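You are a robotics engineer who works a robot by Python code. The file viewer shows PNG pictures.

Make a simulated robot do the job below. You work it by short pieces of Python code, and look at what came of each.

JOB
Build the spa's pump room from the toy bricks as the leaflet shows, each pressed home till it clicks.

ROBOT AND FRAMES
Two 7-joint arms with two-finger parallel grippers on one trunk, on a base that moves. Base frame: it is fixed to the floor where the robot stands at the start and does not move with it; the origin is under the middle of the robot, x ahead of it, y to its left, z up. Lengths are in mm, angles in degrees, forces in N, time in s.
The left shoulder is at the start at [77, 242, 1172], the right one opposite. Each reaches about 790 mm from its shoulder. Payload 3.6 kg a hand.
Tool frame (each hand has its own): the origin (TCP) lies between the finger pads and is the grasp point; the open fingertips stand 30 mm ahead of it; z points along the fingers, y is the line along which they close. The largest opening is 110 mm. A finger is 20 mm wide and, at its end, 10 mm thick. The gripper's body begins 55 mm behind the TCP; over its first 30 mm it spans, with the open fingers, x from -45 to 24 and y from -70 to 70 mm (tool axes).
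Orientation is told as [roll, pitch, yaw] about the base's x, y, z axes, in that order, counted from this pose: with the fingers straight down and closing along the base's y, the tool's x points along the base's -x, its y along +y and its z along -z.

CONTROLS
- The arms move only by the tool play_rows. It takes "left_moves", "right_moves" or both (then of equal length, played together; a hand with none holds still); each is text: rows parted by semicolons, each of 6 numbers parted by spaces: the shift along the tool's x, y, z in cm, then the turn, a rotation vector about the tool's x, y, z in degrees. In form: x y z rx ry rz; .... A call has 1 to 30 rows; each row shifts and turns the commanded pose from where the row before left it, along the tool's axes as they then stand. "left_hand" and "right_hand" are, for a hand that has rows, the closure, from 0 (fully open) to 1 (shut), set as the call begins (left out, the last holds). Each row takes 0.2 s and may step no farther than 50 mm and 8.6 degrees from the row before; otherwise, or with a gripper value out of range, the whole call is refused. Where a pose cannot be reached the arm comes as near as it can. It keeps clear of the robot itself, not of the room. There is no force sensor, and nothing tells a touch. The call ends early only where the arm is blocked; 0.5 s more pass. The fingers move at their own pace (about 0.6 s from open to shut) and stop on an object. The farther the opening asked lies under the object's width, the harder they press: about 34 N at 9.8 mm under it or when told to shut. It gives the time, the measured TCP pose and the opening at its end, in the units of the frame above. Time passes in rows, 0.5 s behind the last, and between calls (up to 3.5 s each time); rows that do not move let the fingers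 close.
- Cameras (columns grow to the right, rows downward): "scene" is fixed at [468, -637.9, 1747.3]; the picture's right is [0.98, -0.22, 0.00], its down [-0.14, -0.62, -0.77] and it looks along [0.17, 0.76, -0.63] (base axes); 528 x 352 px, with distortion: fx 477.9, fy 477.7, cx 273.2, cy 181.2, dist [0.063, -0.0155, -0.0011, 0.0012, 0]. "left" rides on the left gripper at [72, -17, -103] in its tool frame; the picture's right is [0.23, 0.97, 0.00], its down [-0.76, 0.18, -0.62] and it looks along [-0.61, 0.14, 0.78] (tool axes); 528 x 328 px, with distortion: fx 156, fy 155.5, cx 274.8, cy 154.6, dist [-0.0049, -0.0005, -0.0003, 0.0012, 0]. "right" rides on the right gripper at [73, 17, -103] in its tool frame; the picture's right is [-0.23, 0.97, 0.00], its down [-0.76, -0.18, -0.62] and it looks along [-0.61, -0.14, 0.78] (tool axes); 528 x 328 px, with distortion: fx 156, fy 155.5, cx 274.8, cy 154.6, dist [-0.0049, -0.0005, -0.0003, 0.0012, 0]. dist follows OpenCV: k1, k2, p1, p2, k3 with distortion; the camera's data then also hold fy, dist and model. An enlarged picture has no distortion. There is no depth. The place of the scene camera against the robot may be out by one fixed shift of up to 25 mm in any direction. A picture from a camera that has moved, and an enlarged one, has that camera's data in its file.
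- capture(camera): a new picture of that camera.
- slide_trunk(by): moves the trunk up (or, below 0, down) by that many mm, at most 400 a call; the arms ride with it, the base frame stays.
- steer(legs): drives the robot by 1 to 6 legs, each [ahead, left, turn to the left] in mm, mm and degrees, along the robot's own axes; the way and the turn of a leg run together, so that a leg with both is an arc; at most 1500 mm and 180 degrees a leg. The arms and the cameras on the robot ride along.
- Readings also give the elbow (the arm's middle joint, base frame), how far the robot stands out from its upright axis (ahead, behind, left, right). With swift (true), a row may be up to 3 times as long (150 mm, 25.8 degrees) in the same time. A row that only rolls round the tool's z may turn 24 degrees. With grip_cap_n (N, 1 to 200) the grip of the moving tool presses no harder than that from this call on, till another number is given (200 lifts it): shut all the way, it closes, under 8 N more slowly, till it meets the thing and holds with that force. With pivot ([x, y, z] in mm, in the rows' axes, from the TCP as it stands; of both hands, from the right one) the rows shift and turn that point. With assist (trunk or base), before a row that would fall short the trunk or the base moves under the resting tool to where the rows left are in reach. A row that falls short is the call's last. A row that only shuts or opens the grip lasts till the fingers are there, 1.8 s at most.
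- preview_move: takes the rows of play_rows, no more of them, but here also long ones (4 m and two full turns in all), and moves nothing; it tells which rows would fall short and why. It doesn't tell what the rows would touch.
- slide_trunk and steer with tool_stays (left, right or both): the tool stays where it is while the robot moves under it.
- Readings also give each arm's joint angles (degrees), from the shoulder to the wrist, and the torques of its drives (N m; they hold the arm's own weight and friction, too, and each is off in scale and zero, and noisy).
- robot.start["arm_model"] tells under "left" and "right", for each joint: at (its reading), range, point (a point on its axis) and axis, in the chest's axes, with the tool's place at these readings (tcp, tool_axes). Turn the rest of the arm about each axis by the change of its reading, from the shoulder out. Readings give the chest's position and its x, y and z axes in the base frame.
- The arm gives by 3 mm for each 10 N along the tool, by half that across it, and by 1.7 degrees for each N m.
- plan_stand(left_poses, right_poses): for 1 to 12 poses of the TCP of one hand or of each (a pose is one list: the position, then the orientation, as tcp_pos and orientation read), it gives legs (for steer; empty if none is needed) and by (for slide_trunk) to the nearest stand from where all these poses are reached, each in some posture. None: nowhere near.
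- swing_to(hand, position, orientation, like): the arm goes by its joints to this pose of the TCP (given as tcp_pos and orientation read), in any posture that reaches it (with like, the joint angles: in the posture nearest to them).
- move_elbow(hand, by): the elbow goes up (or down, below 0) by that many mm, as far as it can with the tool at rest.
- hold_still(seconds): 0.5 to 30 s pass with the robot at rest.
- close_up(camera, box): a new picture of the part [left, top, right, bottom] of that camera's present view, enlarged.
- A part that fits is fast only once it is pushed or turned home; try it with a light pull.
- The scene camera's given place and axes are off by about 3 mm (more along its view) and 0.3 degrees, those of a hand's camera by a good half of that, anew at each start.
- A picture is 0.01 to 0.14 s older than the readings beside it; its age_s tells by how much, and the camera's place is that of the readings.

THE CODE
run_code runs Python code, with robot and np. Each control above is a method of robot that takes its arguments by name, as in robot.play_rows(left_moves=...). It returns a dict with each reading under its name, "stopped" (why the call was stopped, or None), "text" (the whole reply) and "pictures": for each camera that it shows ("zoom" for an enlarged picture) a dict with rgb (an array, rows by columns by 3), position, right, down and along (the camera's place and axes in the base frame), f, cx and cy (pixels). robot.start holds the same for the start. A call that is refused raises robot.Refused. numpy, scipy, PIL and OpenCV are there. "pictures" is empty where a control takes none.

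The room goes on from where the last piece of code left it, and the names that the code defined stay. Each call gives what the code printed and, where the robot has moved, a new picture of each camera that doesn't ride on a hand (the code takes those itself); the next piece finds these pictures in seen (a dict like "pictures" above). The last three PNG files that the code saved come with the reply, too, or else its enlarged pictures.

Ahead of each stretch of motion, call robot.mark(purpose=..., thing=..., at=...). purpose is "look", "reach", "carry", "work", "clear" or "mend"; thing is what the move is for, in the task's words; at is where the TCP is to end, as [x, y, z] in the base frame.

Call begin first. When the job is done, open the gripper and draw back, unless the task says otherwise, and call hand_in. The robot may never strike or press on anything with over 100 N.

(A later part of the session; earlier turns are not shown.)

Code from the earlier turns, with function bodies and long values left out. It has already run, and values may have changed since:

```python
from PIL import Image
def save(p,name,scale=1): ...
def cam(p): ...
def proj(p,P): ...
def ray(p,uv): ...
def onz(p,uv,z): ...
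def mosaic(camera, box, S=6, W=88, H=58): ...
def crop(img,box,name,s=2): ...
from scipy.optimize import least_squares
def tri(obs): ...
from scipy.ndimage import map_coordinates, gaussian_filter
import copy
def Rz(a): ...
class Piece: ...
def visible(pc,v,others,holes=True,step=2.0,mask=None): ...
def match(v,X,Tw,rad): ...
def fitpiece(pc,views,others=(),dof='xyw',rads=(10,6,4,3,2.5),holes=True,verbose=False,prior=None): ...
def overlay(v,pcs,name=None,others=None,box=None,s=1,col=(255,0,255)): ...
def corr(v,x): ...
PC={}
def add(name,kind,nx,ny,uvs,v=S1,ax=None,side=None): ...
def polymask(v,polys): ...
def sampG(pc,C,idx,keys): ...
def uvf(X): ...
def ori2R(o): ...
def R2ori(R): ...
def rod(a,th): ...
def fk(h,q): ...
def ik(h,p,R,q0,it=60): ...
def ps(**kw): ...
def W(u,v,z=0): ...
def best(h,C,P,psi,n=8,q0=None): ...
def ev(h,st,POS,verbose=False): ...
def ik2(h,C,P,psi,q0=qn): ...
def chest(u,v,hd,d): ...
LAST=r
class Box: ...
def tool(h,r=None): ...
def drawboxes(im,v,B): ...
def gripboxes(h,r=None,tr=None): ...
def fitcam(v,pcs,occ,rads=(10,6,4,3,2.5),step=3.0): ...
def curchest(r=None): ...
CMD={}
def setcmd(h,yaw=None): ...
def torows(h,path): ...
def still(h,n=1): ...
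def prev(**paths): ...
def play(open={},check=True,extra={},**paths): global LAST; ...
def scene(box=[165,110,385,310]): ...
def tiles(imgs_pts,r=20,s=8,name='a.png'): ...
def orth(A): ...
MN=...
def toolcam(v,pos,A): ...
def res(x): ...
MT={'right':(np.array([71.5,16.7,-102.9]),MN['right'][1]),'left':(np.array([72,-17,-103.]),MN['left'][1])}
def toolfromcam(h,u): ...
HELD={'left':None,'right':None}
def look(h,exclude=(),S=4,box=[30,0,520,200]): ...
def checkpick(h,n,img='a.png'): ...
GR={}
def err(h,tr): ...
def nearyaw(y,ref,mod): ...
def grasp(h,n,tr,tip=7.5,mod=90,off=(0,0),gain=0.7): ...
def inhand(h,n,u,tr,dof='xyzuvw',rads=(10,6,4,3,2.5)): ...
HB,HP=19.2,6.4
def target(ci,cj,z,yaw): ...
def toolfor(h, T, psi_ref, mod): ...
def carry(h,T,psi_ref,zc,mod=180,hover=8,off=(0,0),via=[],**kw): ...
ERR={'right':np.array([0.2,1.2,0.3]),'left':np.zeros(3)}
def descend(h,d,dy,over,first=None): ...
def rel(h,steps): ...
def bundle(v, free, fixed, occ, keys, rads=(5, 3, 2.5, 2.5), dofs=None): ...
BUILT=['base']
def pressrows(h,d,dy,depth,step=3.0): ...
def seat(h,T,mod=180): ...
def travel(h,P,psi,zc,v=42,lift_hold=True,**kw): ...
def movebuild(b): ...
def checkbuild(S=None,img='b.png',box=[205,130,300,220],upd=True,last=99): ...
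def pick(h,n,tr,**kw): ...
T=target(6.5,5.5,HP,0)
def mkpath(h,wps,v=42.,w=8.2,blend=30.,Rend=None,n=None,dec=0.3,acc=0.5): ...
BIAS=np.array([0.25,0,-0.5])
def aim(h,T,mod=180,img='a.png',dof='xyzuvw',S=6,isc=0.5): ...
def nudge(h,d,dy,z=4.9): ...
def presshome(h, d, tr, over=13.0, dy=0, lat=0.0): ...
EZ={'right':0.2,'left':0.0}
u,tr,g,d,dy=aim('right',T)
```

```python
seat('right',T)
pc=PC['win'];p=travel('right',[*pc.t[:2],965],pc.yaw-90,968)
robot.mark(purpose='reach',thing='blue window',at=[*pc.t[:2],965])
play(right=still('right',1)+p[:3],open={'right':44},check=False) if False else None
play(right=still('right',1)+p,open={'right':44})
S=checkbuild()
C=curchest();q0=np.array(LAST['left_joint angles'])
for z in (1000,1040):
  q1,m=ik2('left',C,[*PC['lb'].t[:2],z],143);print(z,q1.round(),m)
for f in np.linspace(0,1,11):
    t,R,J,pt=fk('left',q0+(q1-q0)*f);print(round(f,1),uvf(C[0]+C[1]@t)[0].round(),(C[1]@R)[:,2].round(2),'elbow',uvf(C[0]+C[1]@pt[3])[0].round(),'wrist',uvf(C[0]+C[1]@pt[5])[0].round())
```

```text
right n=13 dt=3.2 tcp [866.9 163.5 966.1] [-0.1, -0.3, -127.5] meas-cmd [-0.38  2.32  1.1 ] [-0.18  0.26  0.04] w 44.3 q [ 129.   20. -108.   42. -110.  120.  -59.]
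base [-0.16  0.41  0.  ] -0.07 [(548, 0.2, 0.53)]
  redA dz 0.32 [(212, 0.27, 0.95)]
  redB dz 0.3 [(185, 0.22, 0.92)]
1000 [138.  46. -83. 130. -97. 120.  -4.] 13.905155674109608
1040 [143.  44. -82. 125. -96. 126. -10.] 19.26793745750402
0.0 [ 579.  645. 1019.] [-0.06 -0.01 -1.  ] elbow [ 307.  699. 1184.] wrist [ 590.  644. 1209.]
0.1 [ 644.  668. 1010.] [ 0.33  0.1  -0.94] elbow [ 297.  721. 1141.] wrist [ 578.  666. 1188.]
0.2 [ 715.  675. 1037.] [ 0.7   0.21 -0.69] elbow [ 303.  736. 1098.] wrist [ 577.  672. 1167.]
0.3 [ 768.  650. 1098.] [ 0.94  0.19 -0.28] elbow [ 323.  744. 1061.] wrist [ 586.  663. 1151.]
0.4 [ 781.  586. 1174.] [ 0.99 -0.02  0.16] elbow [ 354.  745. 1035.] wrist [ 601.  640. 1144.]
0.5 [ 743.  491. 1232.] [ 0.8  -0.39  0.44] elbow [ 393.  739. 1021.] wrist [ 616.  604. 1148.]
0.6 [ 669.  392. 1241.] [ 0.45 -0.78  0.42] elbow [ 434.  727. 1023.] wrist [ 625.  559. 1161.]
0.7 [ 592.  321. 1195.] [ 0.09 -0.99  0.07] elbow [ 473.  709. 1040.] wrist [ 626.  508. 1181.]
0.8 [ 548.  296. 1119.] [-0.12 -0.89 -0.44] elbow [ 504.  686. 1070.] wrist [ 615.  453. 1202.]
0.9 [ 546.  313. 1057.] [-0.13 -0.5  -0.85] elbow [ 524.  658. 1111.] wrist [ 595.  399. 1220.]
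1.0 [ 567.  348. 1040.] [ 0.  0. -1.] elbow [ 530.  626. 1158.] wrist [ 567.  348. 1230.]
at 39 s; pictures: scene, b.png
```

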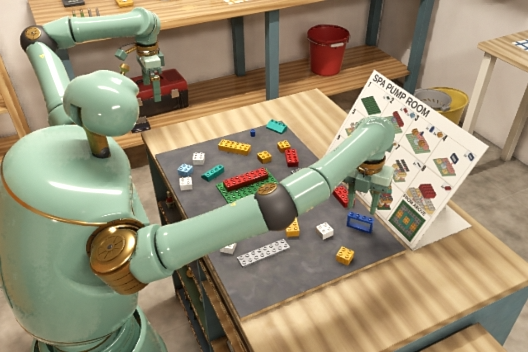

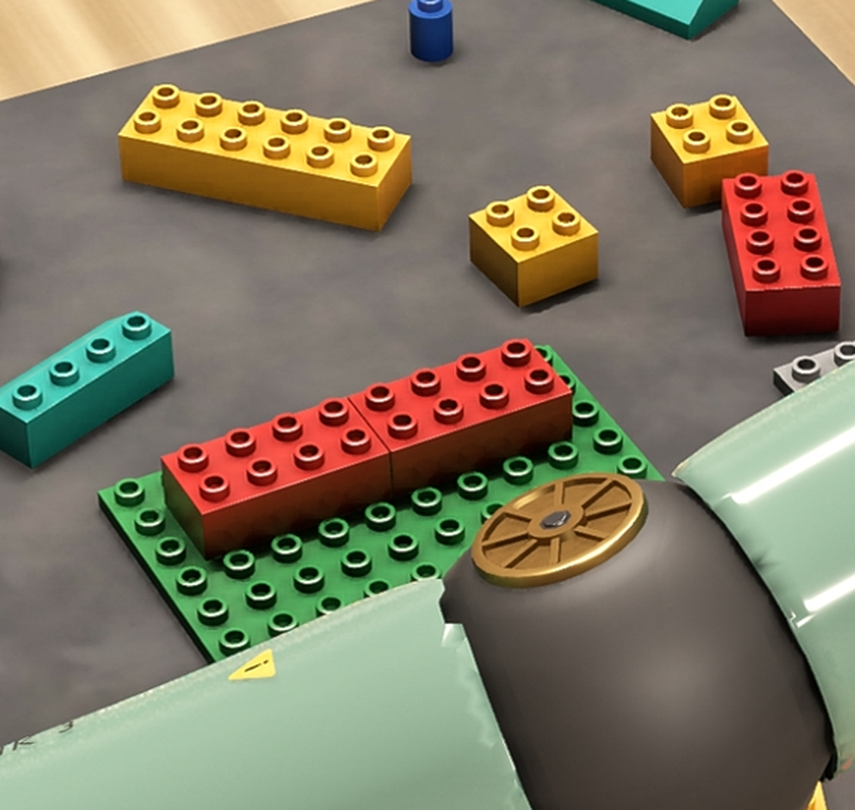

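```python
class Caps:
    nx=ny=200
    def __init__(s,a,b,r): s.a,s.b,s.r,s.t=np.array(a),np.array(b),r,(np.array(a)+b)/2
    def hides(s,C,X,grow=0):
        d=C-X;d/=np.linalg.norm(d,axis=1)[:,None];out=np.zeros(len(X),bool)
        for f in np.linspace(0,1,14):
            w=s.a+(s.b-s.a)*f-X;out|=np.linalg.norm(np.cross(w,d),axis=1)<s.r
        return out
def armocc():
    C=curchest();O=[]
    for h in('left','right'):
        t,R,J,pt=fk(h,LAST[h+'_joint angles']);P=C[0]+pt@C[1].T;t,R=tool(h)
        O+=[Caps(P[1],P[3],62),Caps(P[3],P[5],58),Caps(P[5],t-R[:,2]*110,58),Caps(t+R@[72,0,-110],t+R@[20,0,-125],32)]+gripboxes(h)
    return O
def checkbuild(S=None,img='b.png',box=[205,125,300,220],upd=True,last=99,sc=1.2):
    S=S or scene(box);occ=list(PC.values())+armocc()
    b=copy.copy(PC['base']);st=fitpiece(b,[S],[o for o in occ if o is not PC['base']],rads=(6,4,3,2.5));print('base',b.t-PC['base'].t,round(b.yaw-PC['base'].yaw,2),st)
    if upd and st and st[0][2]>0.7 and st[0][0]>150: movebuild(b)
    for n in BUILT[1:][-last:]:
        c=copy.copy(PC[n]);st=fitpiece(c,[S],[o for o in occ if o is not PC[n]],dof='z',rads=(6,4,3,2.5));print(' ',n,'dz',round((c.t-PC[n].t)[2],2),st)
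    if img: Image.fromarray(S['rgb']).resize((int(S['rgb'].shape[1]*sc),int(S['rgb'].shape[0]*sc)),Image.LANCZOS).save(img)
    return S
checkbuild(S,img=None)
pc=PC['lb'];q1,m=ik2('left',C,[*pc.t[:2],1010],143)
robot.mark(purpose='reach',thing='light blue 2x2 brick',at=[*pc.t[:2],909])
try:
    r=robot.swing_to(hand='left',position=[float(pc.t[0]),float(pc.t[1]),1010.],orientation=[0,0,143.],like=[float(x) for x in q1]);LAST=r;print(r['text'])
except robot.Refused as e: print('refused',e)
```

```text
base [-0.19  0.51  0.  ] -0.07 [(92, 0.1, 1.0)]
  redA dz 0.34 [(184, 0.27, 0.98)]
  redB dz 0.31 [(161, 0.21, 1.0)]
clock: 44.4
left_tcp_pos: [453.7, 487.1, 1010.6]
left_orientation: [0.1, 0.0, 142.8]
left_width: 109.9
left_joint angles: [139.6, 45.1, -82.1, 128.4, -96.5, 122.0, -5.8]
left_joint torques: [9.33, -1.17, 3.6, -3.87, -0.01, -0.06, -0.07]
left_elbow: [348.2, 752.4, 1140.6]
right_tcp_pos: [866.5, 162.5, 967.3]
right_orientation: [0.0, -0.2, -127.5]
right_width: 44.3
right_joint angles: [129.7, 20.6, -108.0, 42.4, -110.5, 120.1, -59.3]
right_joint torques: [23.01, -0.63, 3.1, -2.48, -0.02, -0.03, -0.08]
right_elbow: [617.4, 26.8, 1114.9]
trunk travel left (down, up): [-138.0, 625.0]
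robot x, y, heading: [124.3, 236.7, 14.2]
stands out: [795.0, 299.0, 508.0, 396.0]
chest position: [241.0, 267.2, 1021.3]
chest axes: [[0.9147, 0.2311, -0.3314], [-0.245, 0.9695, 0.0], [0.3213, 0.0812, 0.9435]]
at 44 s; pictures: scene
```

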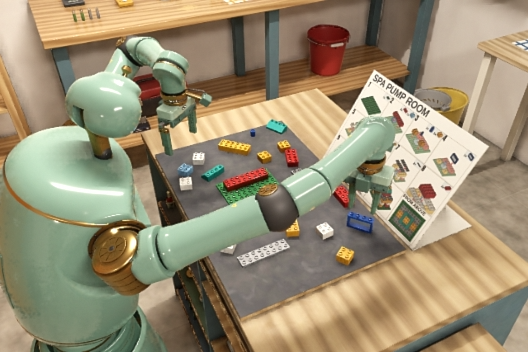

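```python
b=copy.copy(PC['base']);b.t=b.t+[-0.19,0.48,0];b.R=Rz(-0.07)@b.R;movebuild(b)
CMD['left']=[np.array([*pc.t[:2],1010.]),ori2R([0,0,143.]),143.]
L110=mosaic('left',[170,95,360,175],S=6,W=88,H=54)
u,tr,st=checkpick('left','lb',img=None)
e,er=err('left',tr)
play(left=mkpath('left',[([*(pc.t-e)[:2],940],143.)],v=30),open={'left':44})
L44=mosaic('left',[170,95,360,175],S=6,W=88,H=54)
u,tr,st=checkpick('left','lb')
Image.fromarray(np.vstack([L110['rgb'],L44['rgb']])).save('b.png')
```

```text
cam corr [ 1.56 -1.37  0.51  0.05 -0.08 -0.18] (439, 0.18, 0.99) | tool [ 455.39  485.67 1009.68] [  0.12  -0.11 142.71] true-cmd [ 2.48 -1.42 -0.32] [-0.03  0.16 -0.29]
lb [(157, 0.13, 1.0)] moved [ 0.08 -0.    0.  ] 0.0 in tool [ -2.51   0.03 138.26]
left n=5 dt=1.5 tcp [450.9 489.1 939.3] [0.2, -0.2, 143.0] meas-cmd [ 0.38  0.6  -0.7 ] [-0.04  0.28  0.  ] w 44.7 q [ 130.   47.  -85.  137. -103.  114.    2.]
cam corr [ 0.49 -1.27  0.41 -0.05 -0.03 -0.1 ] (388, 0.18, 0.98) | tool [452.26 487.71 939.21] [  0.13  -0.2  142.76] true-cmd [ 1.75 -0.8  -0.79] [ 0.02  0.24 -0.24]
lb [(157, 0.23, 0.99)] moved [ 0.05 -0.02  0.  ] 0.05 in tool [ 1.25 -0.11 67.77]
at 46 s; pictures: scene, a.png, b.png
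```

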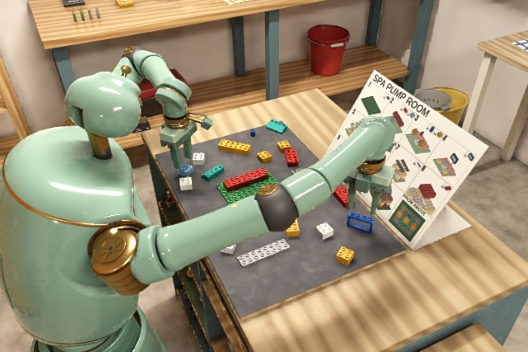

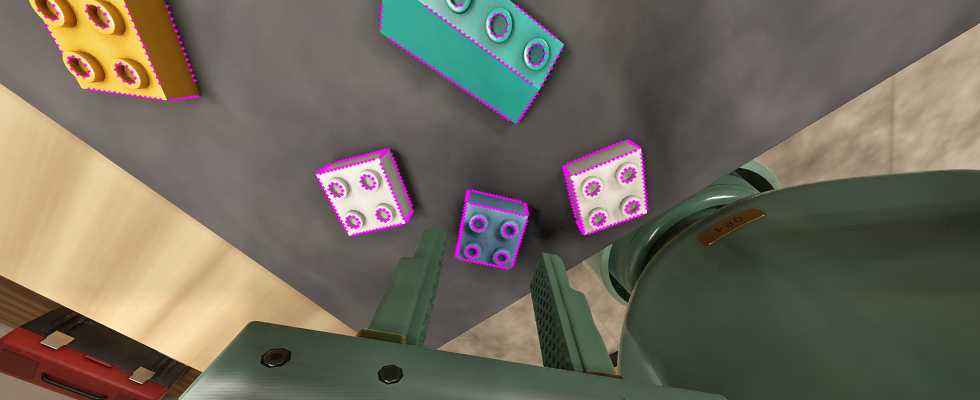

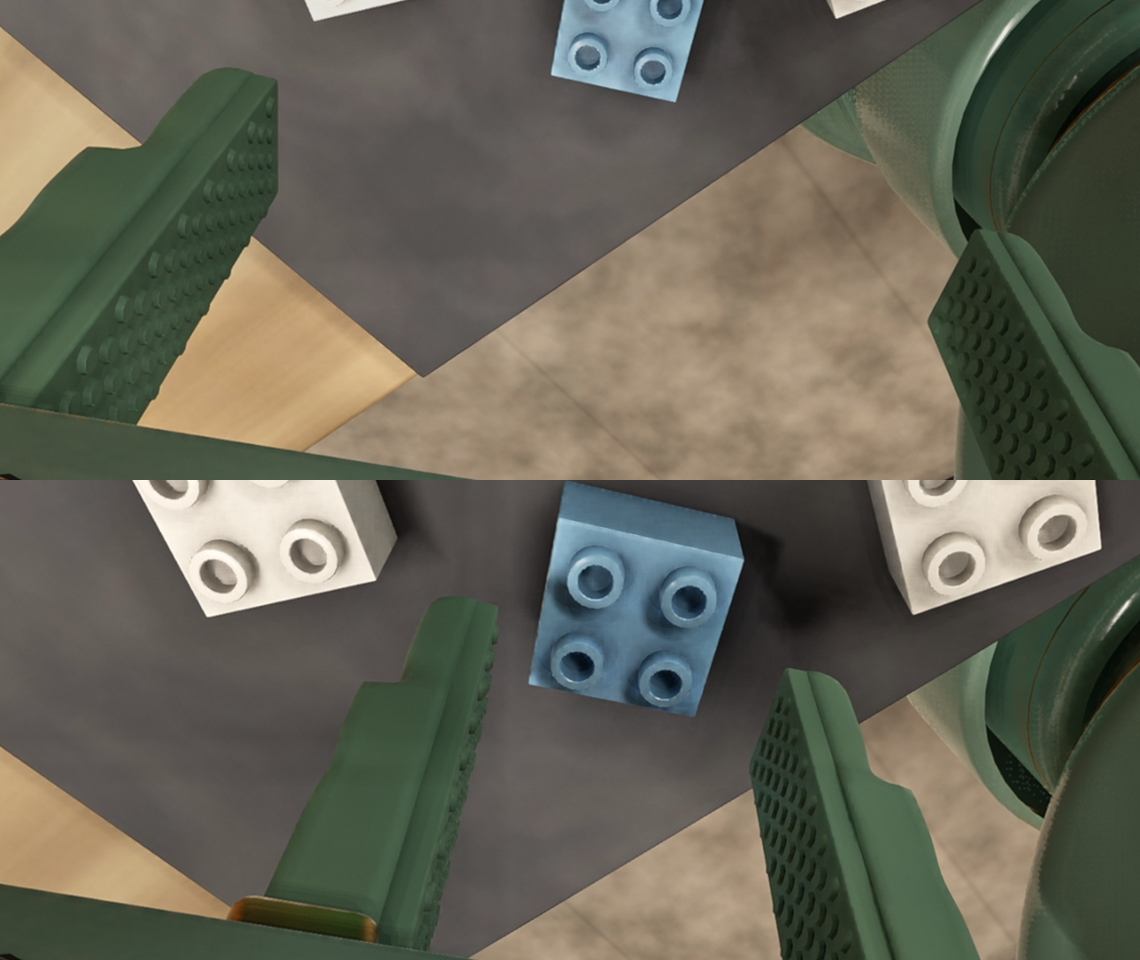

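```python
obs=[(109.9,-1,1,(278,80)),(109.9,-1,-1,(278.5,191)),(109.9,1,1,(977,228)),(109.9,1,-1,(927,322)),(44.4,-1,1,(499,125.5)),(44.4,1,1,(787,187.5)),(44.4,1,-1,(749,289))]
tiles([((L110 if w>100 else L44)['rgb'],(int(uv[0]),int(uv[1]))) for w,_,_,uv in obs],s=5)
def res(x):
    c=corr(toolcam(L110,*MN['left']),x[:6])
    return np.r_[np.concatenate([proj(c,[sx*x[6],sy*(w/2+x[7]),30])[0]-uv for w,sy,sx,uv in obs]),x[:3]/3,x[3:6]/0.15*1.0]
o=least_squares(res,[0,0,0,0,0,0,10,0]);print(o.x,o.fun)
```

```text
[ 1.61 -0.57 -0.35  0.08  0.01  0.    9.72  0.84] [ 0.14 -1.66 -0.46  2.08 -0.26  0.87 -0.15 -0.03  0.17  0.47 -0.02  0.48  0.57 -2.25  0.54 -0.19 -0.12  0.52  0.07  0.01]
at 46 s; pictures: a.png
```

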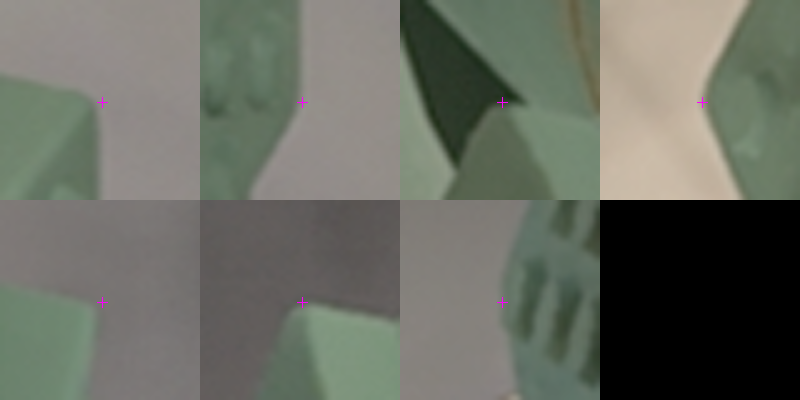

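```python
MT['left']=(np.array([73.6,-17.5,-103.3]),MN['left'][1])
tr=toolfromcam('left',u);print(err('left',tr))
u,tr=pick('left','lb',tr)
ERR['left']=np.array([0.3,0.3,-0.3])
T=target(4.5,2.5,HP,0)
p,P=carry('left',T,105.5,962,mod=90,hover=7,dec=0.2)
robot.mark(purpose='carry',thing='light blue 2x2 brick',at=list(P))
play(left=p)
u,tr,g,d,dy=aim('left',T,mod=90)
```

```text
(array([ 0.17, -0.23, -1.09]), array([ 0.,  0., -0.]))
left n=4 dt=1.3 tcp [454.2 487.4 908.6] [0.1, 0.2, 143.4] meas-cmd [ 1.28  0.18 -1.09] [-0.2  -0.1   0.14] w 44.7 q [ 126.   47.  -88.  139. -107.  110.    5.]
left n=1 dt=1.7 tcp [452.5 487.8 910.1] [0.2, 0.1, 143.4] meas-cmd [-0.42  0.58  0.41] [-0.22  0.04  0.14] w 30.2 q [ 126.   47.  -88.  139. -107.  111.    5.]
cam corr [-0.07 -0.51  0.84  0.02 -0.08 -0.11] (359, 0.25, 0.99) | tool [453.13 486.67 908.94] [  0.09   0.1  143.25] true-cmd [ 0.21 -0.55 -0.76] [-0.14 -0.02 -0.01]
lb xyw [(104, 0.42, 0.9)] world [451.92 487.39 871.43] [  0.     0.   -36.65] in tool [-1.46  0.09 37.5 ] [   0.09    0.1  -179.89]
left n=11 dt=2.6 tcp [629.8 349.6 920.9] [0.1, -0.2, 105.5] meas-cmd [ 0.04 -0.66 -1.73] [0.17 0.15 0.02] w 30.2 q [ 128.    9.  -95.   90. -106.  107.  -44.]
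 cam corr [-0.47 -1.62 -0.44 -0.04 -0.26 -0.24] (739, 0.35, 0.97) true-cmd [-0.56 -1.03 -1.23] [ 0.21 -0.16 -0.33]
  lb [(104, 0.26, 0.95)] slip [ 0.07 -0.07 -0.6 ] 
  TO TARGET [ 0.97  1.01 -6.67] dyaw 0.21 tilt [ 0.18 -0.06] | if no slip [ 1.03  0.94 -6.07] 0.33
at 52 s; pictures: scene, a.png
```

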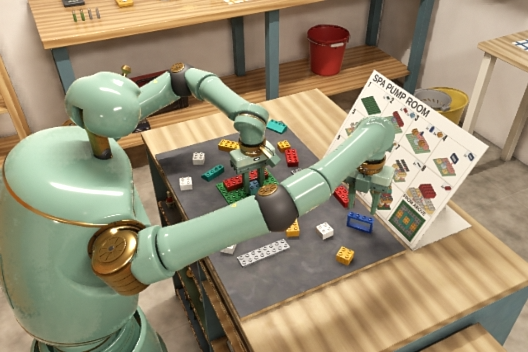

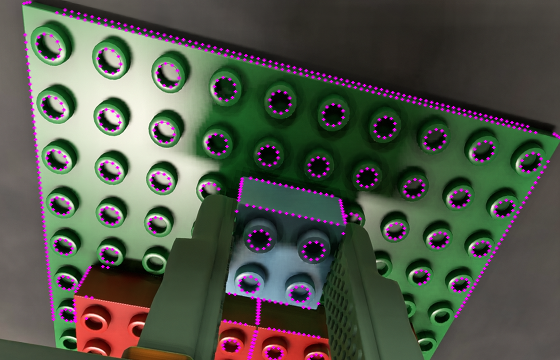

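```python
robot.mark(purpose='work',thing='light blue 2x2 brick',at=list(CMD['left'][0]+d))
d[2]+=0.3
play(left=nudge('left',d,dy,z=4.8),check=False)
u,tr,g,d,dy=aim('left',T,mod=90)
```

```text
left n=2 dt=0.5 tcp [630.2 351.5 921.1] [0.2, -0.2, 105.5] meas-cmd [-0.22  0.01  0.04] [ 0.14  0.25 -0.19] w 30.2 q [ 128.    9.  -95.   90. -106.  107.  -44.]
 cam corr [ 0.27 -1.11 -0.12 -0.1  -0.07 -0.12] (484, 0.56, 0.64) true-cmd [-0.36  0.13 -0.31] [ 0.13  0.04 -0.44]
  lb [(104, 0.25, 0.95)] slip [ 0.08 -0.08 -0.59] 
  TO TARGET [-0.37 -1.03 -6.01] dyaw 0.12 tilt [0.14 0.15] | if no slip [-0.29 -1.11 -5.42] 0.23
at 52 s; pictures: scene, a.png
```

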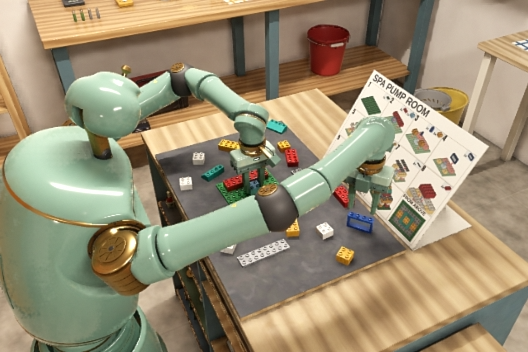

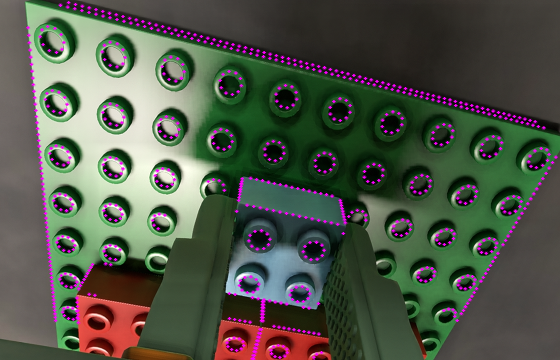

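```python
def gradimg(v):
    if '_g' not in v:
        f=gaussian_filter(v['rgb'].astype(np.float32),(1.2,1.2,0));gy,gx=np.gradient(f,axis=(0,1));v['_g']=(gx,gy)
    return v['_g']
def score(v,gx,gy,uv,n):
    h,w=gx.shape[:2];i=np.clip(np.rint(uv[...,1]).astype(int),0,h-1);j=np.clip(np.rint(uv[...,0]).astype(int),0,w-1)
    g=np.linalg.norm(gx[i,j]*n[:,0,None]+gy[i,j]*n[:,1,None],axis=-1)
    return np.sqrt(np.minimum(g,15)).sum(-1)
def coarse(v,X,T,axes,rng_=3.0,st=0.25,cz=None,rz=(0,)):
    gx,gy=gradimg(v);uv=proj(v,X);t=proj(v,X+T*.1)-uv;t/=np.linalg.norm(t,axis=1)[:,None]+1e-9;n=np.stack([-t[:,1],t[:,0]],1)
    J=[proj(v,X+a)-uv for a in axes];s=np.arange(-rng_,rng_+1e-6,st);best=(-1,None)
    zz=cz if cz is not None else (0,)
    for c in zz:
        for a in s:
            U=uv+a*J[0]+(c*J[2] if cz is not None else 0)+s[:,None,None]*J[1];sc=score(v,gx,gy,U,n);k=sc.argmax()
            if sc[k]>best[0]:best=(sc[k],a*axes[0]+s[k]*axes[1]+(c*axes[2] if cz is not None else 0))
    return best[1]
def fitcam(v,pcs,occ,rads=(5,4,3,2.5),step=3.0):
    x=np.zeros(6);match(v,np.array([v['position']+v['along']*100]),np.array([v['right']]),2)
    def samp(u):
        Xs=[];Ts=[];Ks=[]
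        for pc in pcs:
            P,T,K,_=visible(pc,u,occ,step=step)
            if len(P)>=8: Xs.append(P@pc.R.T+pc.t);Ts.append(T@pc.R.T);Ks.append(K)
        return np.concatenate(Xs),np.concatenate(Ts),np.concatenate(Ks)
    X,T,K=samp(v)
    x[:3]=-coarse(v,X,T,list(np.eye(3)),rng_=4.0,st=0.25,cz=np.arange(-3,3.1,0.5))
    X,T,K=samp(corr(v,x))
    for k,rad in enumerate(rads):
        u=corr(v,x)
        q,n,w=match(u,X,T,rad);w=w*np.array([1,.6,.6])[K]
        o=least_squares(lambda x:np.r_[((proj(corr(v,x),X)-q)*n).sum(1)*w,x/np.array([2,2,2,.4,.4,.4])*.5],x,loss='cauchy',f_scale=max(.5,rad/5));x=o.x
    e=((proj(corr(v,x),X)-q)*n).sum(1);g=w>.1
    return corr(v,x),x,(int(g.sum()),round(float(np.median(abs(e[g]))),2),round(float(np.mean(abs(e[g])<1.2)),2))
def aim(h,T,mod=180,img='a.png',dof='xyzuvw',S=6,isc=0.5):
    n=HELD[h];pc=PC[n]
    v=mosaic(h,[130,10,420,185],S=S,W=528//S,H=328//S)
    tr=toolfromcam(h,v);pc.t=tr[0]+tr[1]@GR[h][0];pc.R=tr[1]@GR[h][1]
    occ=list(PC.values())+gripboxes(h,tr=tr)
    u,x,st=fitcam(v,[PC[k] for k in BUILT],occ,rads=(6,5,4,3,3),step=2)
    tr=toolfromcam(h,u);pc.t=tr[0]+tr[1]@GR[h][0];pc.R=tr[1]@GR[h][1]
    d0=T[0]-pc.t;dy0=nearyaw(T[1],pc.yaw,mod)-pc.yaw
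    e,er=err(h,tr);print(' cam corr',x,st,'true-cmd',e,np.degrees(er))
    occ=list(PC.values())+gripboxes(h,tr=tr)
    st2=fitpiece(pc,[u],occ,dof=dof,rads=(6,4,3,3))
    tfit=pc.t-tr[1]@BIAS*('z' in dof)
    g=(tr[1].T@(tfit-tr[0]),tr[1].T@pc.R)
    d=T[0]-tfit;dy=nearyaw(T[1],pc.yaw,mod)-pc.yaw
    tl=np.degrees(np.cross([0,0,1],pc.R[:,2]))@PC['base'].R
    print(' ',n,st2,'slip',g[0]-GR[h][0],'\n  TO TARGET',PC['base'].R.T@d,'dyaw',round(dy,2),'tilt',tl[:2],'| if no slip',PC['base'].R.T@d0,round(dy0,2))
    if img:
        c=proj(u,pc.t)[0];overlay(u,[PC[k] for k in BUILT]+[pc],img,others=occ,box=[c[0]-560,c[1]-460,c[0]+560,c[1]+260],s=isc)
    global AIMOK; AIMOK=st[2]>0.85 and st2[0][2]>0.8
    if not AIMOK: print('  !!! poor fit')
    return u,tr,g,(d+d0)/2 if np.linalg.norm(d-d0)<0.9 else d,(dy+dy0)/2 if abs(dy-dy0)<0.5 else dy
u,tr,g,d,dy=aim('left',T,mod=90)
```

```text
cam corr [-0.15 -2.45 -0.05 -0.05 -0.26 -0.18] (747, 0.37, 0.97) true-cmd [-0.36 -1.06 -0.29] [ 0.18 -0.15 -0.51]
  lb [(104, 0.25, 0.94)] slip [ 0.08 -0.08 -0.59] 
  TO TARGET [-0.18  0.11 -6.03] dyaw 0.18 tilt [ 0.15 -0.04] | if no slip [-0.11  0.03 -5.44] 0.29
at 52 s; pictures: a.png
```

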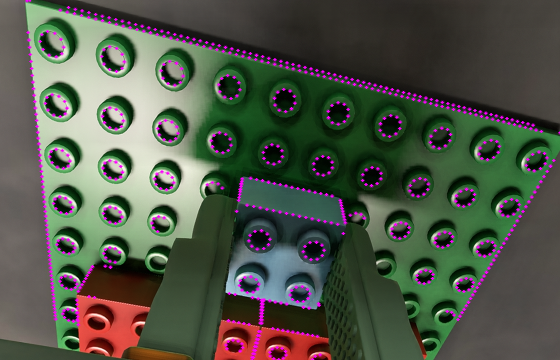

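```python
def press(h,d,dy,tr,over=13.0,lat=1.0):
    p0,R,y=CMD[h];zs=tr[0][2]+d[2]-EZ[h];R=Rz(dy*lat)@R;y+=dy*lat
    a=p0+np.array([d[0],d[1],0])*lat
    def at(z): return (np.array([a[0],a[1],z]),R,y)
    zs_=[]
    if a[2]>zs+4.6: zs_+=[min(a[2],zs+5.0)]
    zs_+=[z for z in (zs+3.6,zs+2.2) if z<a[2]]
    z0=zs_[-1] if zs_ else a[2];n=max(2,int(np.ceil((z0-zs+over)/4.0)))
    zs_+=list(np.linspace(z0,zs-over,n+1)[1:])+[zs-over]*2+[zs-over/2,zs]
    play(check=False,**{h:[at(z) for z in zs_]})
EZ['left']=-0.3
press('left',d,dy,tr,over=9.5,lat=0.8)
u,tr,g,d,dy=aim('left',T,mod=90)
```

```text
left n=10 dt=2.2 tcp [630.7 352.6 914.1] [0.2, 0.0, 106.1] meas-cmd [ 0.4   1.09 -1.24] [-0.06  0.19  0.22] w 30.2 q [ 127.   10.  -95.   90. -106.  106.  -43.]
 cam corr [-0.26 -2.12  1.24 -0.17 -0.22 -0.26] (721, 0.38, 0.97) true-cmd [-0.45 -0.78 -0.81] [-0.07 -0.2  -0.26]
  lb [(104, 0.29, 0.95)] slip [ 0.01 -0.08 -0.52] 
  TO TARGET [-0.04 -0.14  0.29] dyaw -0.15 tilt [-0.13 -0.07] | if no slip [ 0.04 -0.14  0.81] -0.14
at 54 s; pictures: scene, a.png
```

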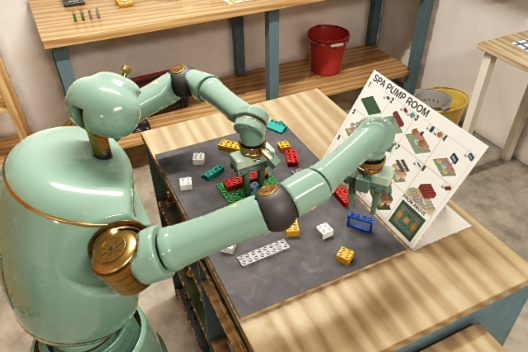

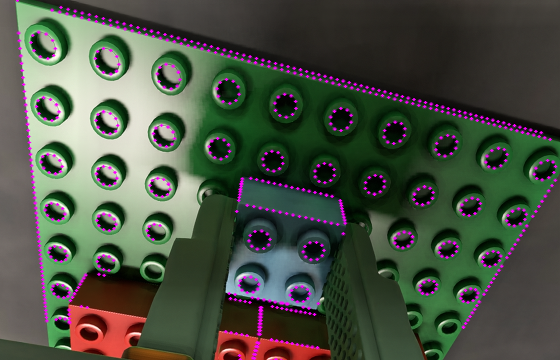

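```python
def gonext(h,n,psi,zc,wd,thing,zh=940,**kw):
    pc=PC[n];P=np.array([*(pc.t-ERR[h])[:2],zh]);p=travel(h,P,psi,zc,**kw)
    robot.mark(purpose='reach',thing=thing,at=[*pc.t[:2],909])
    play(open={h:wd},**{h:still(h,1)+p})
    return checkpick(h,n)
seat('left',T,90)
u,tr,st=gonext('left','rnd',105.5,955,40,'round blue 1x1 brick')
S=checkbuild(last=1,img=None)
```

```text
left n=12 dt=3.1 tcp [679.3 637.4 939.9] [0.3, 0.1, 105.4] meas-cmd [-1.69  0.2  -0.1 ] [-0.18  0.26 -0.1 ] w 40.4 q [ 133.   36. -109.   75. -106.  111.  -88.]
cam corr [-0.34 -2.76  0.2   0.14 -0.21 -0.14] (561, 0.25, 0.97) | tool [680.2  635.94 939.61] [  0.23  -0.03 105.17] true-cmd [-0.79 -1.26 -0.39] [-0.03  0.23 -0.33]
rnd [(66, 0.32, 1.0)] moved [0.15 0.11 0.  ] 0.0 in tool [-1.26 -1.9  68.17]
base [-0.01  0.5   0.  ] 0.09 [(103, 0.08, 1.0)]
  lb dz 0.0 None
at 57 s; pictures: scene, a.png
```

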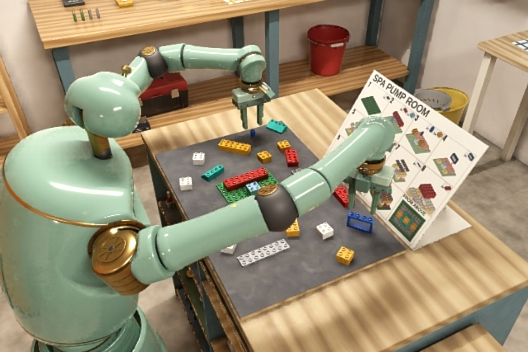

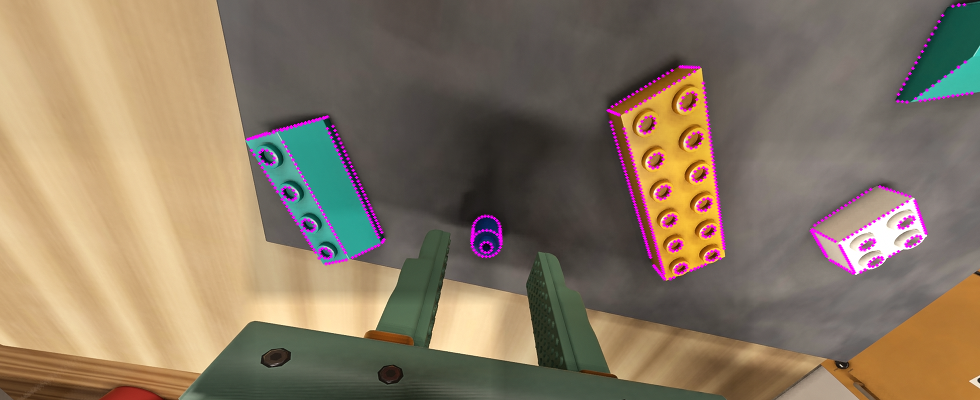

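```python
b=copy.copy(PC['base']);b.t=b.t+[0,0.5,0];b.R=Rz(0.09)@b.R;movebuild(b)
def grasp(h,n,tr,tip=7.5,mod=90,off=(0,0),gain=0.8,wd=None):
    pc=PC[n];e,er=err(h,tr);y=CMD[h][2] if pc.kind=='round' else nearyaw(pc.yaw,CMD[h][2],mod)-np.degrees(er[2])*gain
    P=pc.t+Rz(y)@[off[0],off[1],0]+[0,0,30+tip]-e*gain
    p0=CMD[h][0];mid=np.array([P[0],P[1],p0[2]-min(10,(p0[2]-P[2])/3)])
    play(open={} if wd is None else {h:wd},**{h:mkpath(h,[(mid,y),(P,y)],v=20,blend=5)})
    play(open={h:0},check=False,**{h:still(h,1)})
u,tr=pick('left','rnd',tr,wd=26,tip=7.0)
overlay(u,[PC['rnd']],'b.png',others=gripboxes('left',tr=tr),box=[850,350,1100,600],s=2)
PC['rnd'].R=Rz(CMD['left'][2]);GR['left']=(GR['left'][0],tr[1].T@PC['rnd'].R)
ERR['left']=np.array([-0.4,-0.9,-0.5])
T=target(4,3,HP+HB,90)
p,P=carry('left',T,105.5,958,mod=90,hover=7,dec=0.2)
robot.mark(purpose='carry',thing='round blue 1x1 brick',at=list(P))
play(left=p)
u,tr,g,d,dy=aim('left',T,mod=90,dof='xyz',isc=0.8)
```

```text
left n=4 dt=1.1 tcp [682.2 637.  908. ] [0.4, 0.1, 105.4] meas-cmd [ 0.13 -1.63 -0.75] [-0.2   0.36 -0.1 ] w 26.3 q [ 130.   36. -108.   76. -107.  107.  -86.]
left n=1 dt=0.6 tcp [681.2 638.5 907.3] [0.1, 0.0, 105.4] meas-cmd [-0.87 -0.13 -1.45] [-0.03  0.1  -0.1 ] w 14.4 q [ 130.   36. -108.   77. -107.  107.  -85.]
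cam corr [-1.18 -2.82 -0.12  0.19 -0.17 -0.11] (486, 0.27, 0.99) | tool [681.56 637.56 908.59] [ -0.05  -0.17 105.17] true-cmd [-0.51 -1.07 -0.16] [ 0.18  0.   -0.33]
rnd xy [(31, 0.26, 0.97)] world [681.03 638.72 871.43] [ 0.    0.   -3.26] in tool [-1.14  0.24 37.16] [  -0.18   -0.01 -108.44]
left n=12 dt=2.7 tcp [622.1 357.3 943.8] [0.2, 0.0, 105.4] meas-cmd [ 1.42 -0.55  2.11] [-0.05  0.19  0.05] w 14.4 q [ 131.   11.  -95.   91. -104.  108.  -44.]
 cam corr [-0.63 -1.99  0.23 -0.07 -0.16 -0.15] (961, 0.33, 0.97) true-cmd [-0.07 -1.12  0.12] [-0.01 -0.01 -0.16]
  rnd [(30, 0.49, 0.74)] slip [ 0.03 -0.16 -0.5 ] 
  TO TARGET [-0.43  0.34 -8.12] dyaw 0.16 tilt [-0.19  0.04] | if no slip [-0.27  0.31 -7.62] 0.16
  !!! poor fit
at 62 s; pictures: scene, b.png, a.png
```

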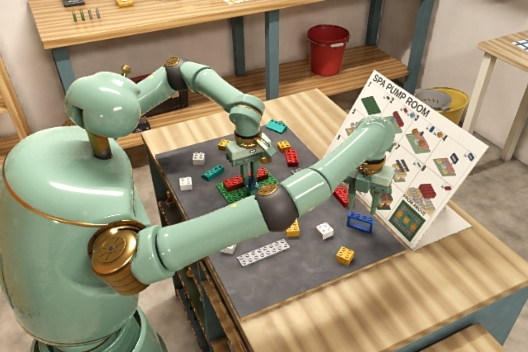

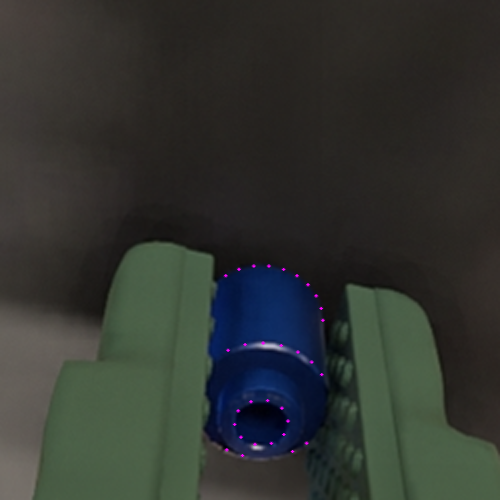

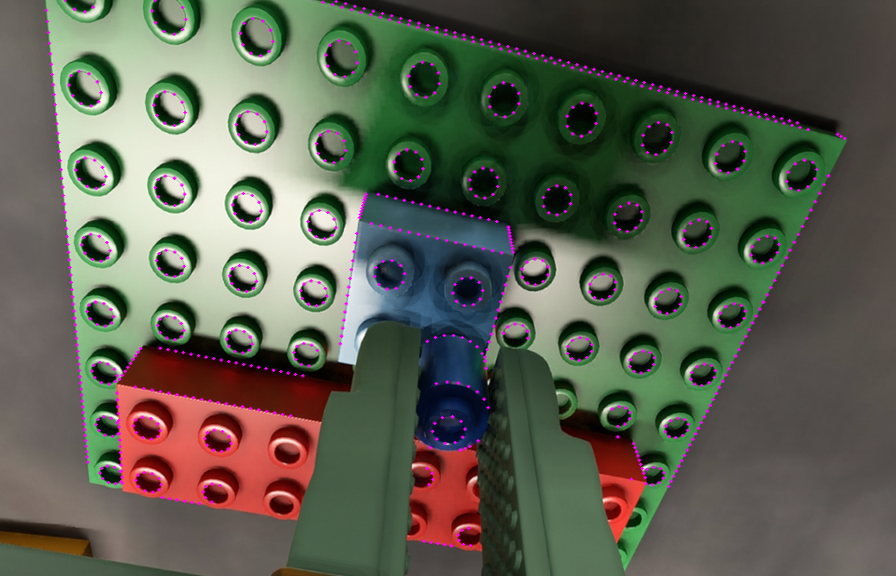

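```python
robot.mark(purpose='work',thing='round blue 1x1 brick',at=list(CMD['left'][0]+d))
play(left=nudge('left',d,0,z=5.0),check=False)
u,tr,g,d,dy=aim('left',T,mod=90,dof='xyz',img=None)
c=proj(u,PC['rnd'].t)[0];overlay(u,[PC[k] for k in BUILT]+[PC['rnd']],'a.png',others=list(PC.values())+gripboxes('left',tr=tr),box=[c[0]-160,c[1]-180,c[0]+160,c[1]+140],s=2.5);
```

```text
left n=2 dt=0.7 tcp [620.3 358.3 938.5] [0.1, 0.0, 105.4] meas-cmd [ 0.04  0.23 -0.32] [-0.03  0.1   0.05] w 14.4 q [ 130.   11.  -95.   92. -104.  108.  -44.]
 cam corr [-1.16 -2.27  0.53  0.07 -0.23 -0.19] (948, 0.35, 0.96) true-cmd [-0.35 -0.79  0.07] [-0.   -0.07 -0.17]
  rnd [(30, 0.34, 0.77)] slip [ 0.17 -0.18 -0.78] 
  TO TARGET [ 0.04 -0.23 -5.47] dyaw 0.17 tilt [-0.19 -0.02] | if no slip [ 0.22 -0.4  -4.7 ] 0.17
  !!! poor fit
at 62 s; pictures: scene, a.png
```

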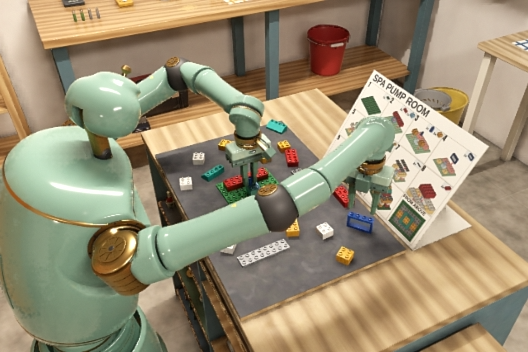

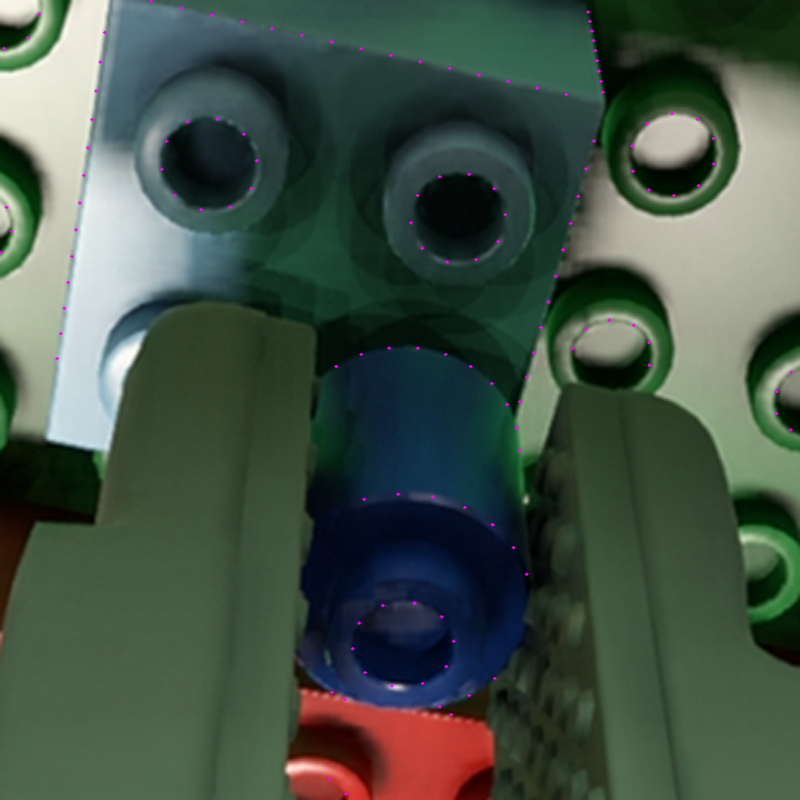

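```python
press('left',d,0,tr,over=6.5,lat=0.8)
u,tr,g,d,dy=aim('left',T,mod=90,dof='xyz')
```

```text
left n=10 dt=2.4 tcp [620.3 358.5 933.2] [0.2, 0.0, 105.4] meas-cmd [-0.13  0.65 -0.9 ] [-0.05  0.19  0.05] w 14.4 q [ 130.   11.  -95.   92. -104.  107.  -43.]
 cam corr [-1.17 -2.91 -1.66  0.46 -0.26 -0.15] (931, 0.38, 0.95) true-cmd [-0.65 -0.61 -1.48] [ 0.4  -0.12 -0.16]
  rnd [(20, 0.4, 0.8)] slip [-1.78  0.3   2.07] 
  TO TARGET [ 0.53 -2.44  3.62] dyaw 0.16 tilt [ 0.17 -0.18] | if no slip [ 0.26 -0.65  1.56] 0.16
  !!! poor fit
at 65 s; pictures: scene, a.png
```

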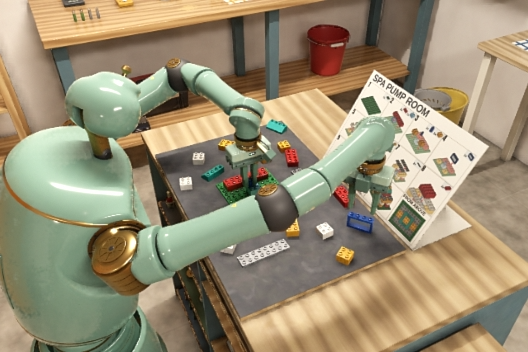

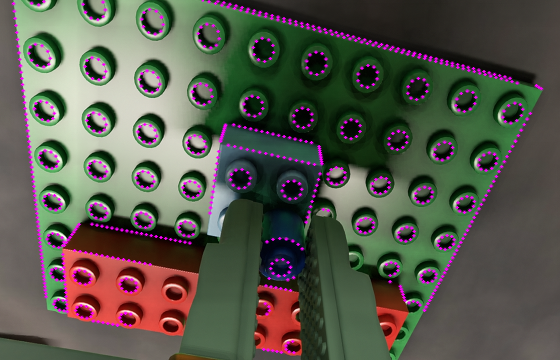

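```python
pc=PC['rnd'];pc.t=T[0].copy();pc.R=Rz(105.5);occ=list(PC.values())+gripboxes('left',tr=tr)
c=proj(u,pc.t)[0];overlay(u,[PC[k] for k in BUILT]+[pc],'a.png',others=occ,box=[c[0]-160,c[1]-180,c[0]+160,c[1]+140],s=2.5)
pc.t=pc.t+[0,0,.3];print(fitpiece(pc,[u],occ,dof='z',rads=(5,3,3)),pc.t-T[0])
S=scene([230,160,280,205]);save(S,'b.png',3)
```

```text
[(26, 0.72, 0.55)] [0.   0.   0.04]
at 65 s; pictures: a.png, b.png
```

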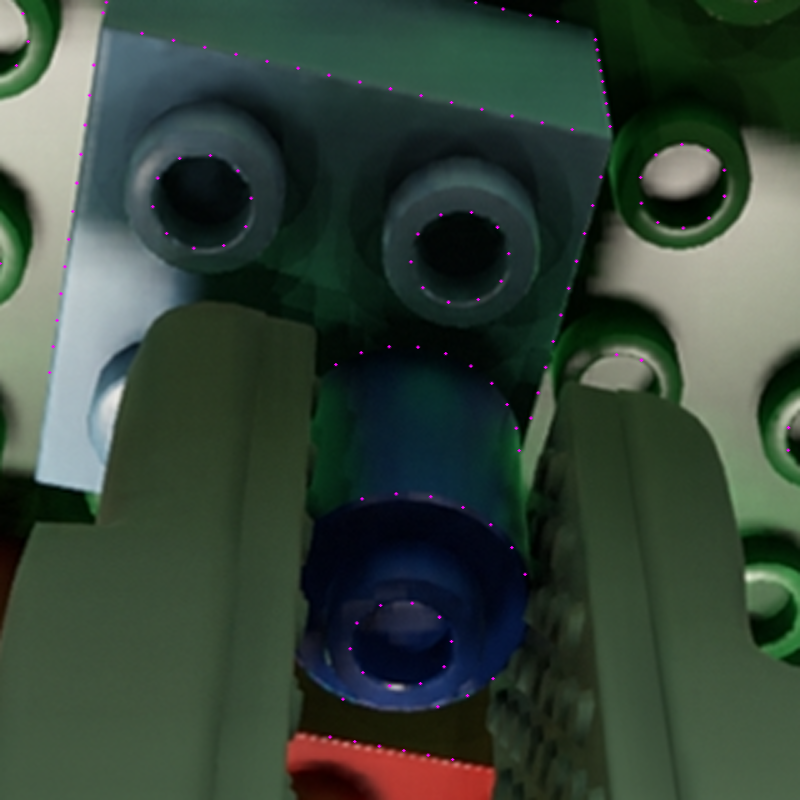

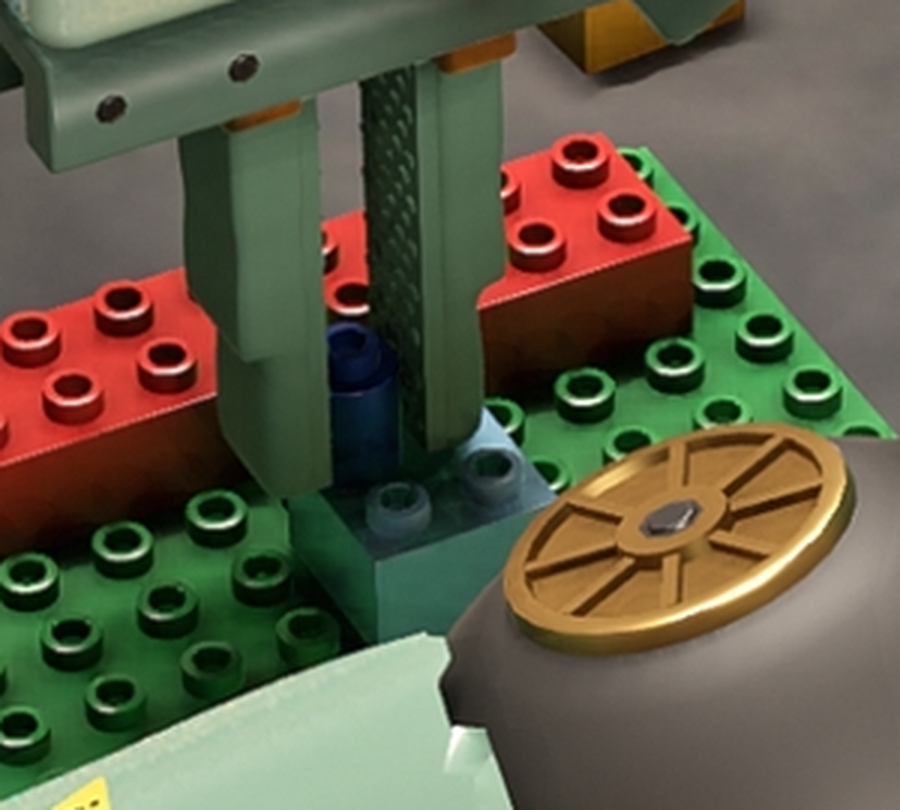

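```python
def press(h,d,dy,tr,over=13.0,lat=1.0,keep=0.9):
    p0,R,y=CMD[h];zs=tr[0][2]+d[2]-EZ[h];R=Rz(dy*lat)@R;y+=dy*lat
    a=p0+np.array([d[0],d[1],0])*lat
    def at(z): return (np.array([a[0],a[1],z]),R,y)
    zs_=[]
    if a[2]>zs+4.6: zs_+=[min(a[2],zs+5.0)]
    zs_+=[z for z in (zs+3.6,zs+2.2) if z<a[2]]
    z0=zs_[-1] if zs_ else a[2];n=max(2,int(np.ceil((z0-zs+over)/4.0)))
    zs_+=list(np.linspace(z0,zs-over,n+1)[1:])+[zs-over]*2+[zs-over/2,zs-keep]
    play(check=False,**{h:[at(z) for z in zs_]})
seat('left',T,90)
u,tr,st=gonext('left','yelB',109.9,972,44,'yellow 2x2 brick')
def checkbuild(S=None,img='b.png',box=[205,125,300,220],upd=True,last=99,sc=1.2):
    S=S or scene(box);occ=list(PC.values())+armocc()
    b=copy.copy(PC['base'])
    # rigid fit of the whole build
    Xs=[];Ts=[];Ks=[]
    for n in BUILT:
        pc=PC[n];P,T_,K,_=visible(pc,S,occ)
        if len(P)>4: Xs.append(P@pc.R.T+pc.t);Ts.append(T_@pc.R.T);Ks.append(K)
    if Xs and sum(map(len,Xs))>80:
        X=np.concatenate(Xs);T_=np.concatenate(Ts);K=np.concatenate(Ks);x=np.r_[coarse(S,X,T_,list(np.eye(3)[:2]))[:2],0]
        f=lambda x:(X-b.t)@Rz(x[2]).T+b.t+[x[0],x[1],0]
        for rad in (4,3,2.5):
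            q,nn,w=match(S,f(x),T_,rad);x=least_squares(lambda x:((proj(S,f(x))-q)*nn).sum(1)*w,x,loss='cauchy',f_scale=.5).x
        e=abs(((proj(S,f(x))-q)*nn).sum(1));inl=np.mean(e[w>.1]<1);print('build moved',x,len(X),round(inl,2))
        if upd and inl>0.8: b.t=b.t+[x[0],x[1],0];b.R=Rz(x[2])@b.R;movebuild(b)
    for n in BUILT[1:][-last:]:
        c=copy.copy(PC[n]);st=fitpiece(c,[S],[o for o in occ if o is not PC[n]],dof='z',rads=(6,4,3,2.5));print(' ',n,'dz',round((c.t-PC[n].t)[2],2),st)
    if img: Image.fromarray(S['rgb']).resize((int(S['rgb'].shape[1]*sc),int(S['rgb'].shape[0]*sc)),Image.LANCZOS).save(img)
    return S
S=checkbuild()
```

```text
left n=9 dt=2.8 tcp [691.  501.4 939.1] [0.0, 0.2, 109.7] meas-cmd [ 0.35  0.73 -0.9 ] [-0.19 -0.07 -0.2 ] w 44.4 q [ 131.   22. -103.   78. -104.  109.  -66.]
cam corr [-0.74 -0.18  0.49 -0.17 -0.11 -0.16] (1284, 0.6, 0.75) | tool [690.12 501.63 938.48] [ -0.01   0.32 109.48] true-cmd [-0.53  0.96 -1.52] [-0.3  -0.11 -0.42]
yelB [(157, 0.27, 1.0)] moved [-0.17  0.59  0.  ] 0.18 in tool [ 0.81  0.47 67.06]
build moved [ 0.44 -1.01 -0.02] 478 0.99
  redA dz -0.01 [(181, 0.16, 1.0)]
  redB dz 0.05 [(153, 0.26, 1.0)]
  lb dz 0.0 None
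  rnd dz -0.14 [(37, 0.19, 0.97)]
at 68 s; pictures: scene, a.png, b.png
```

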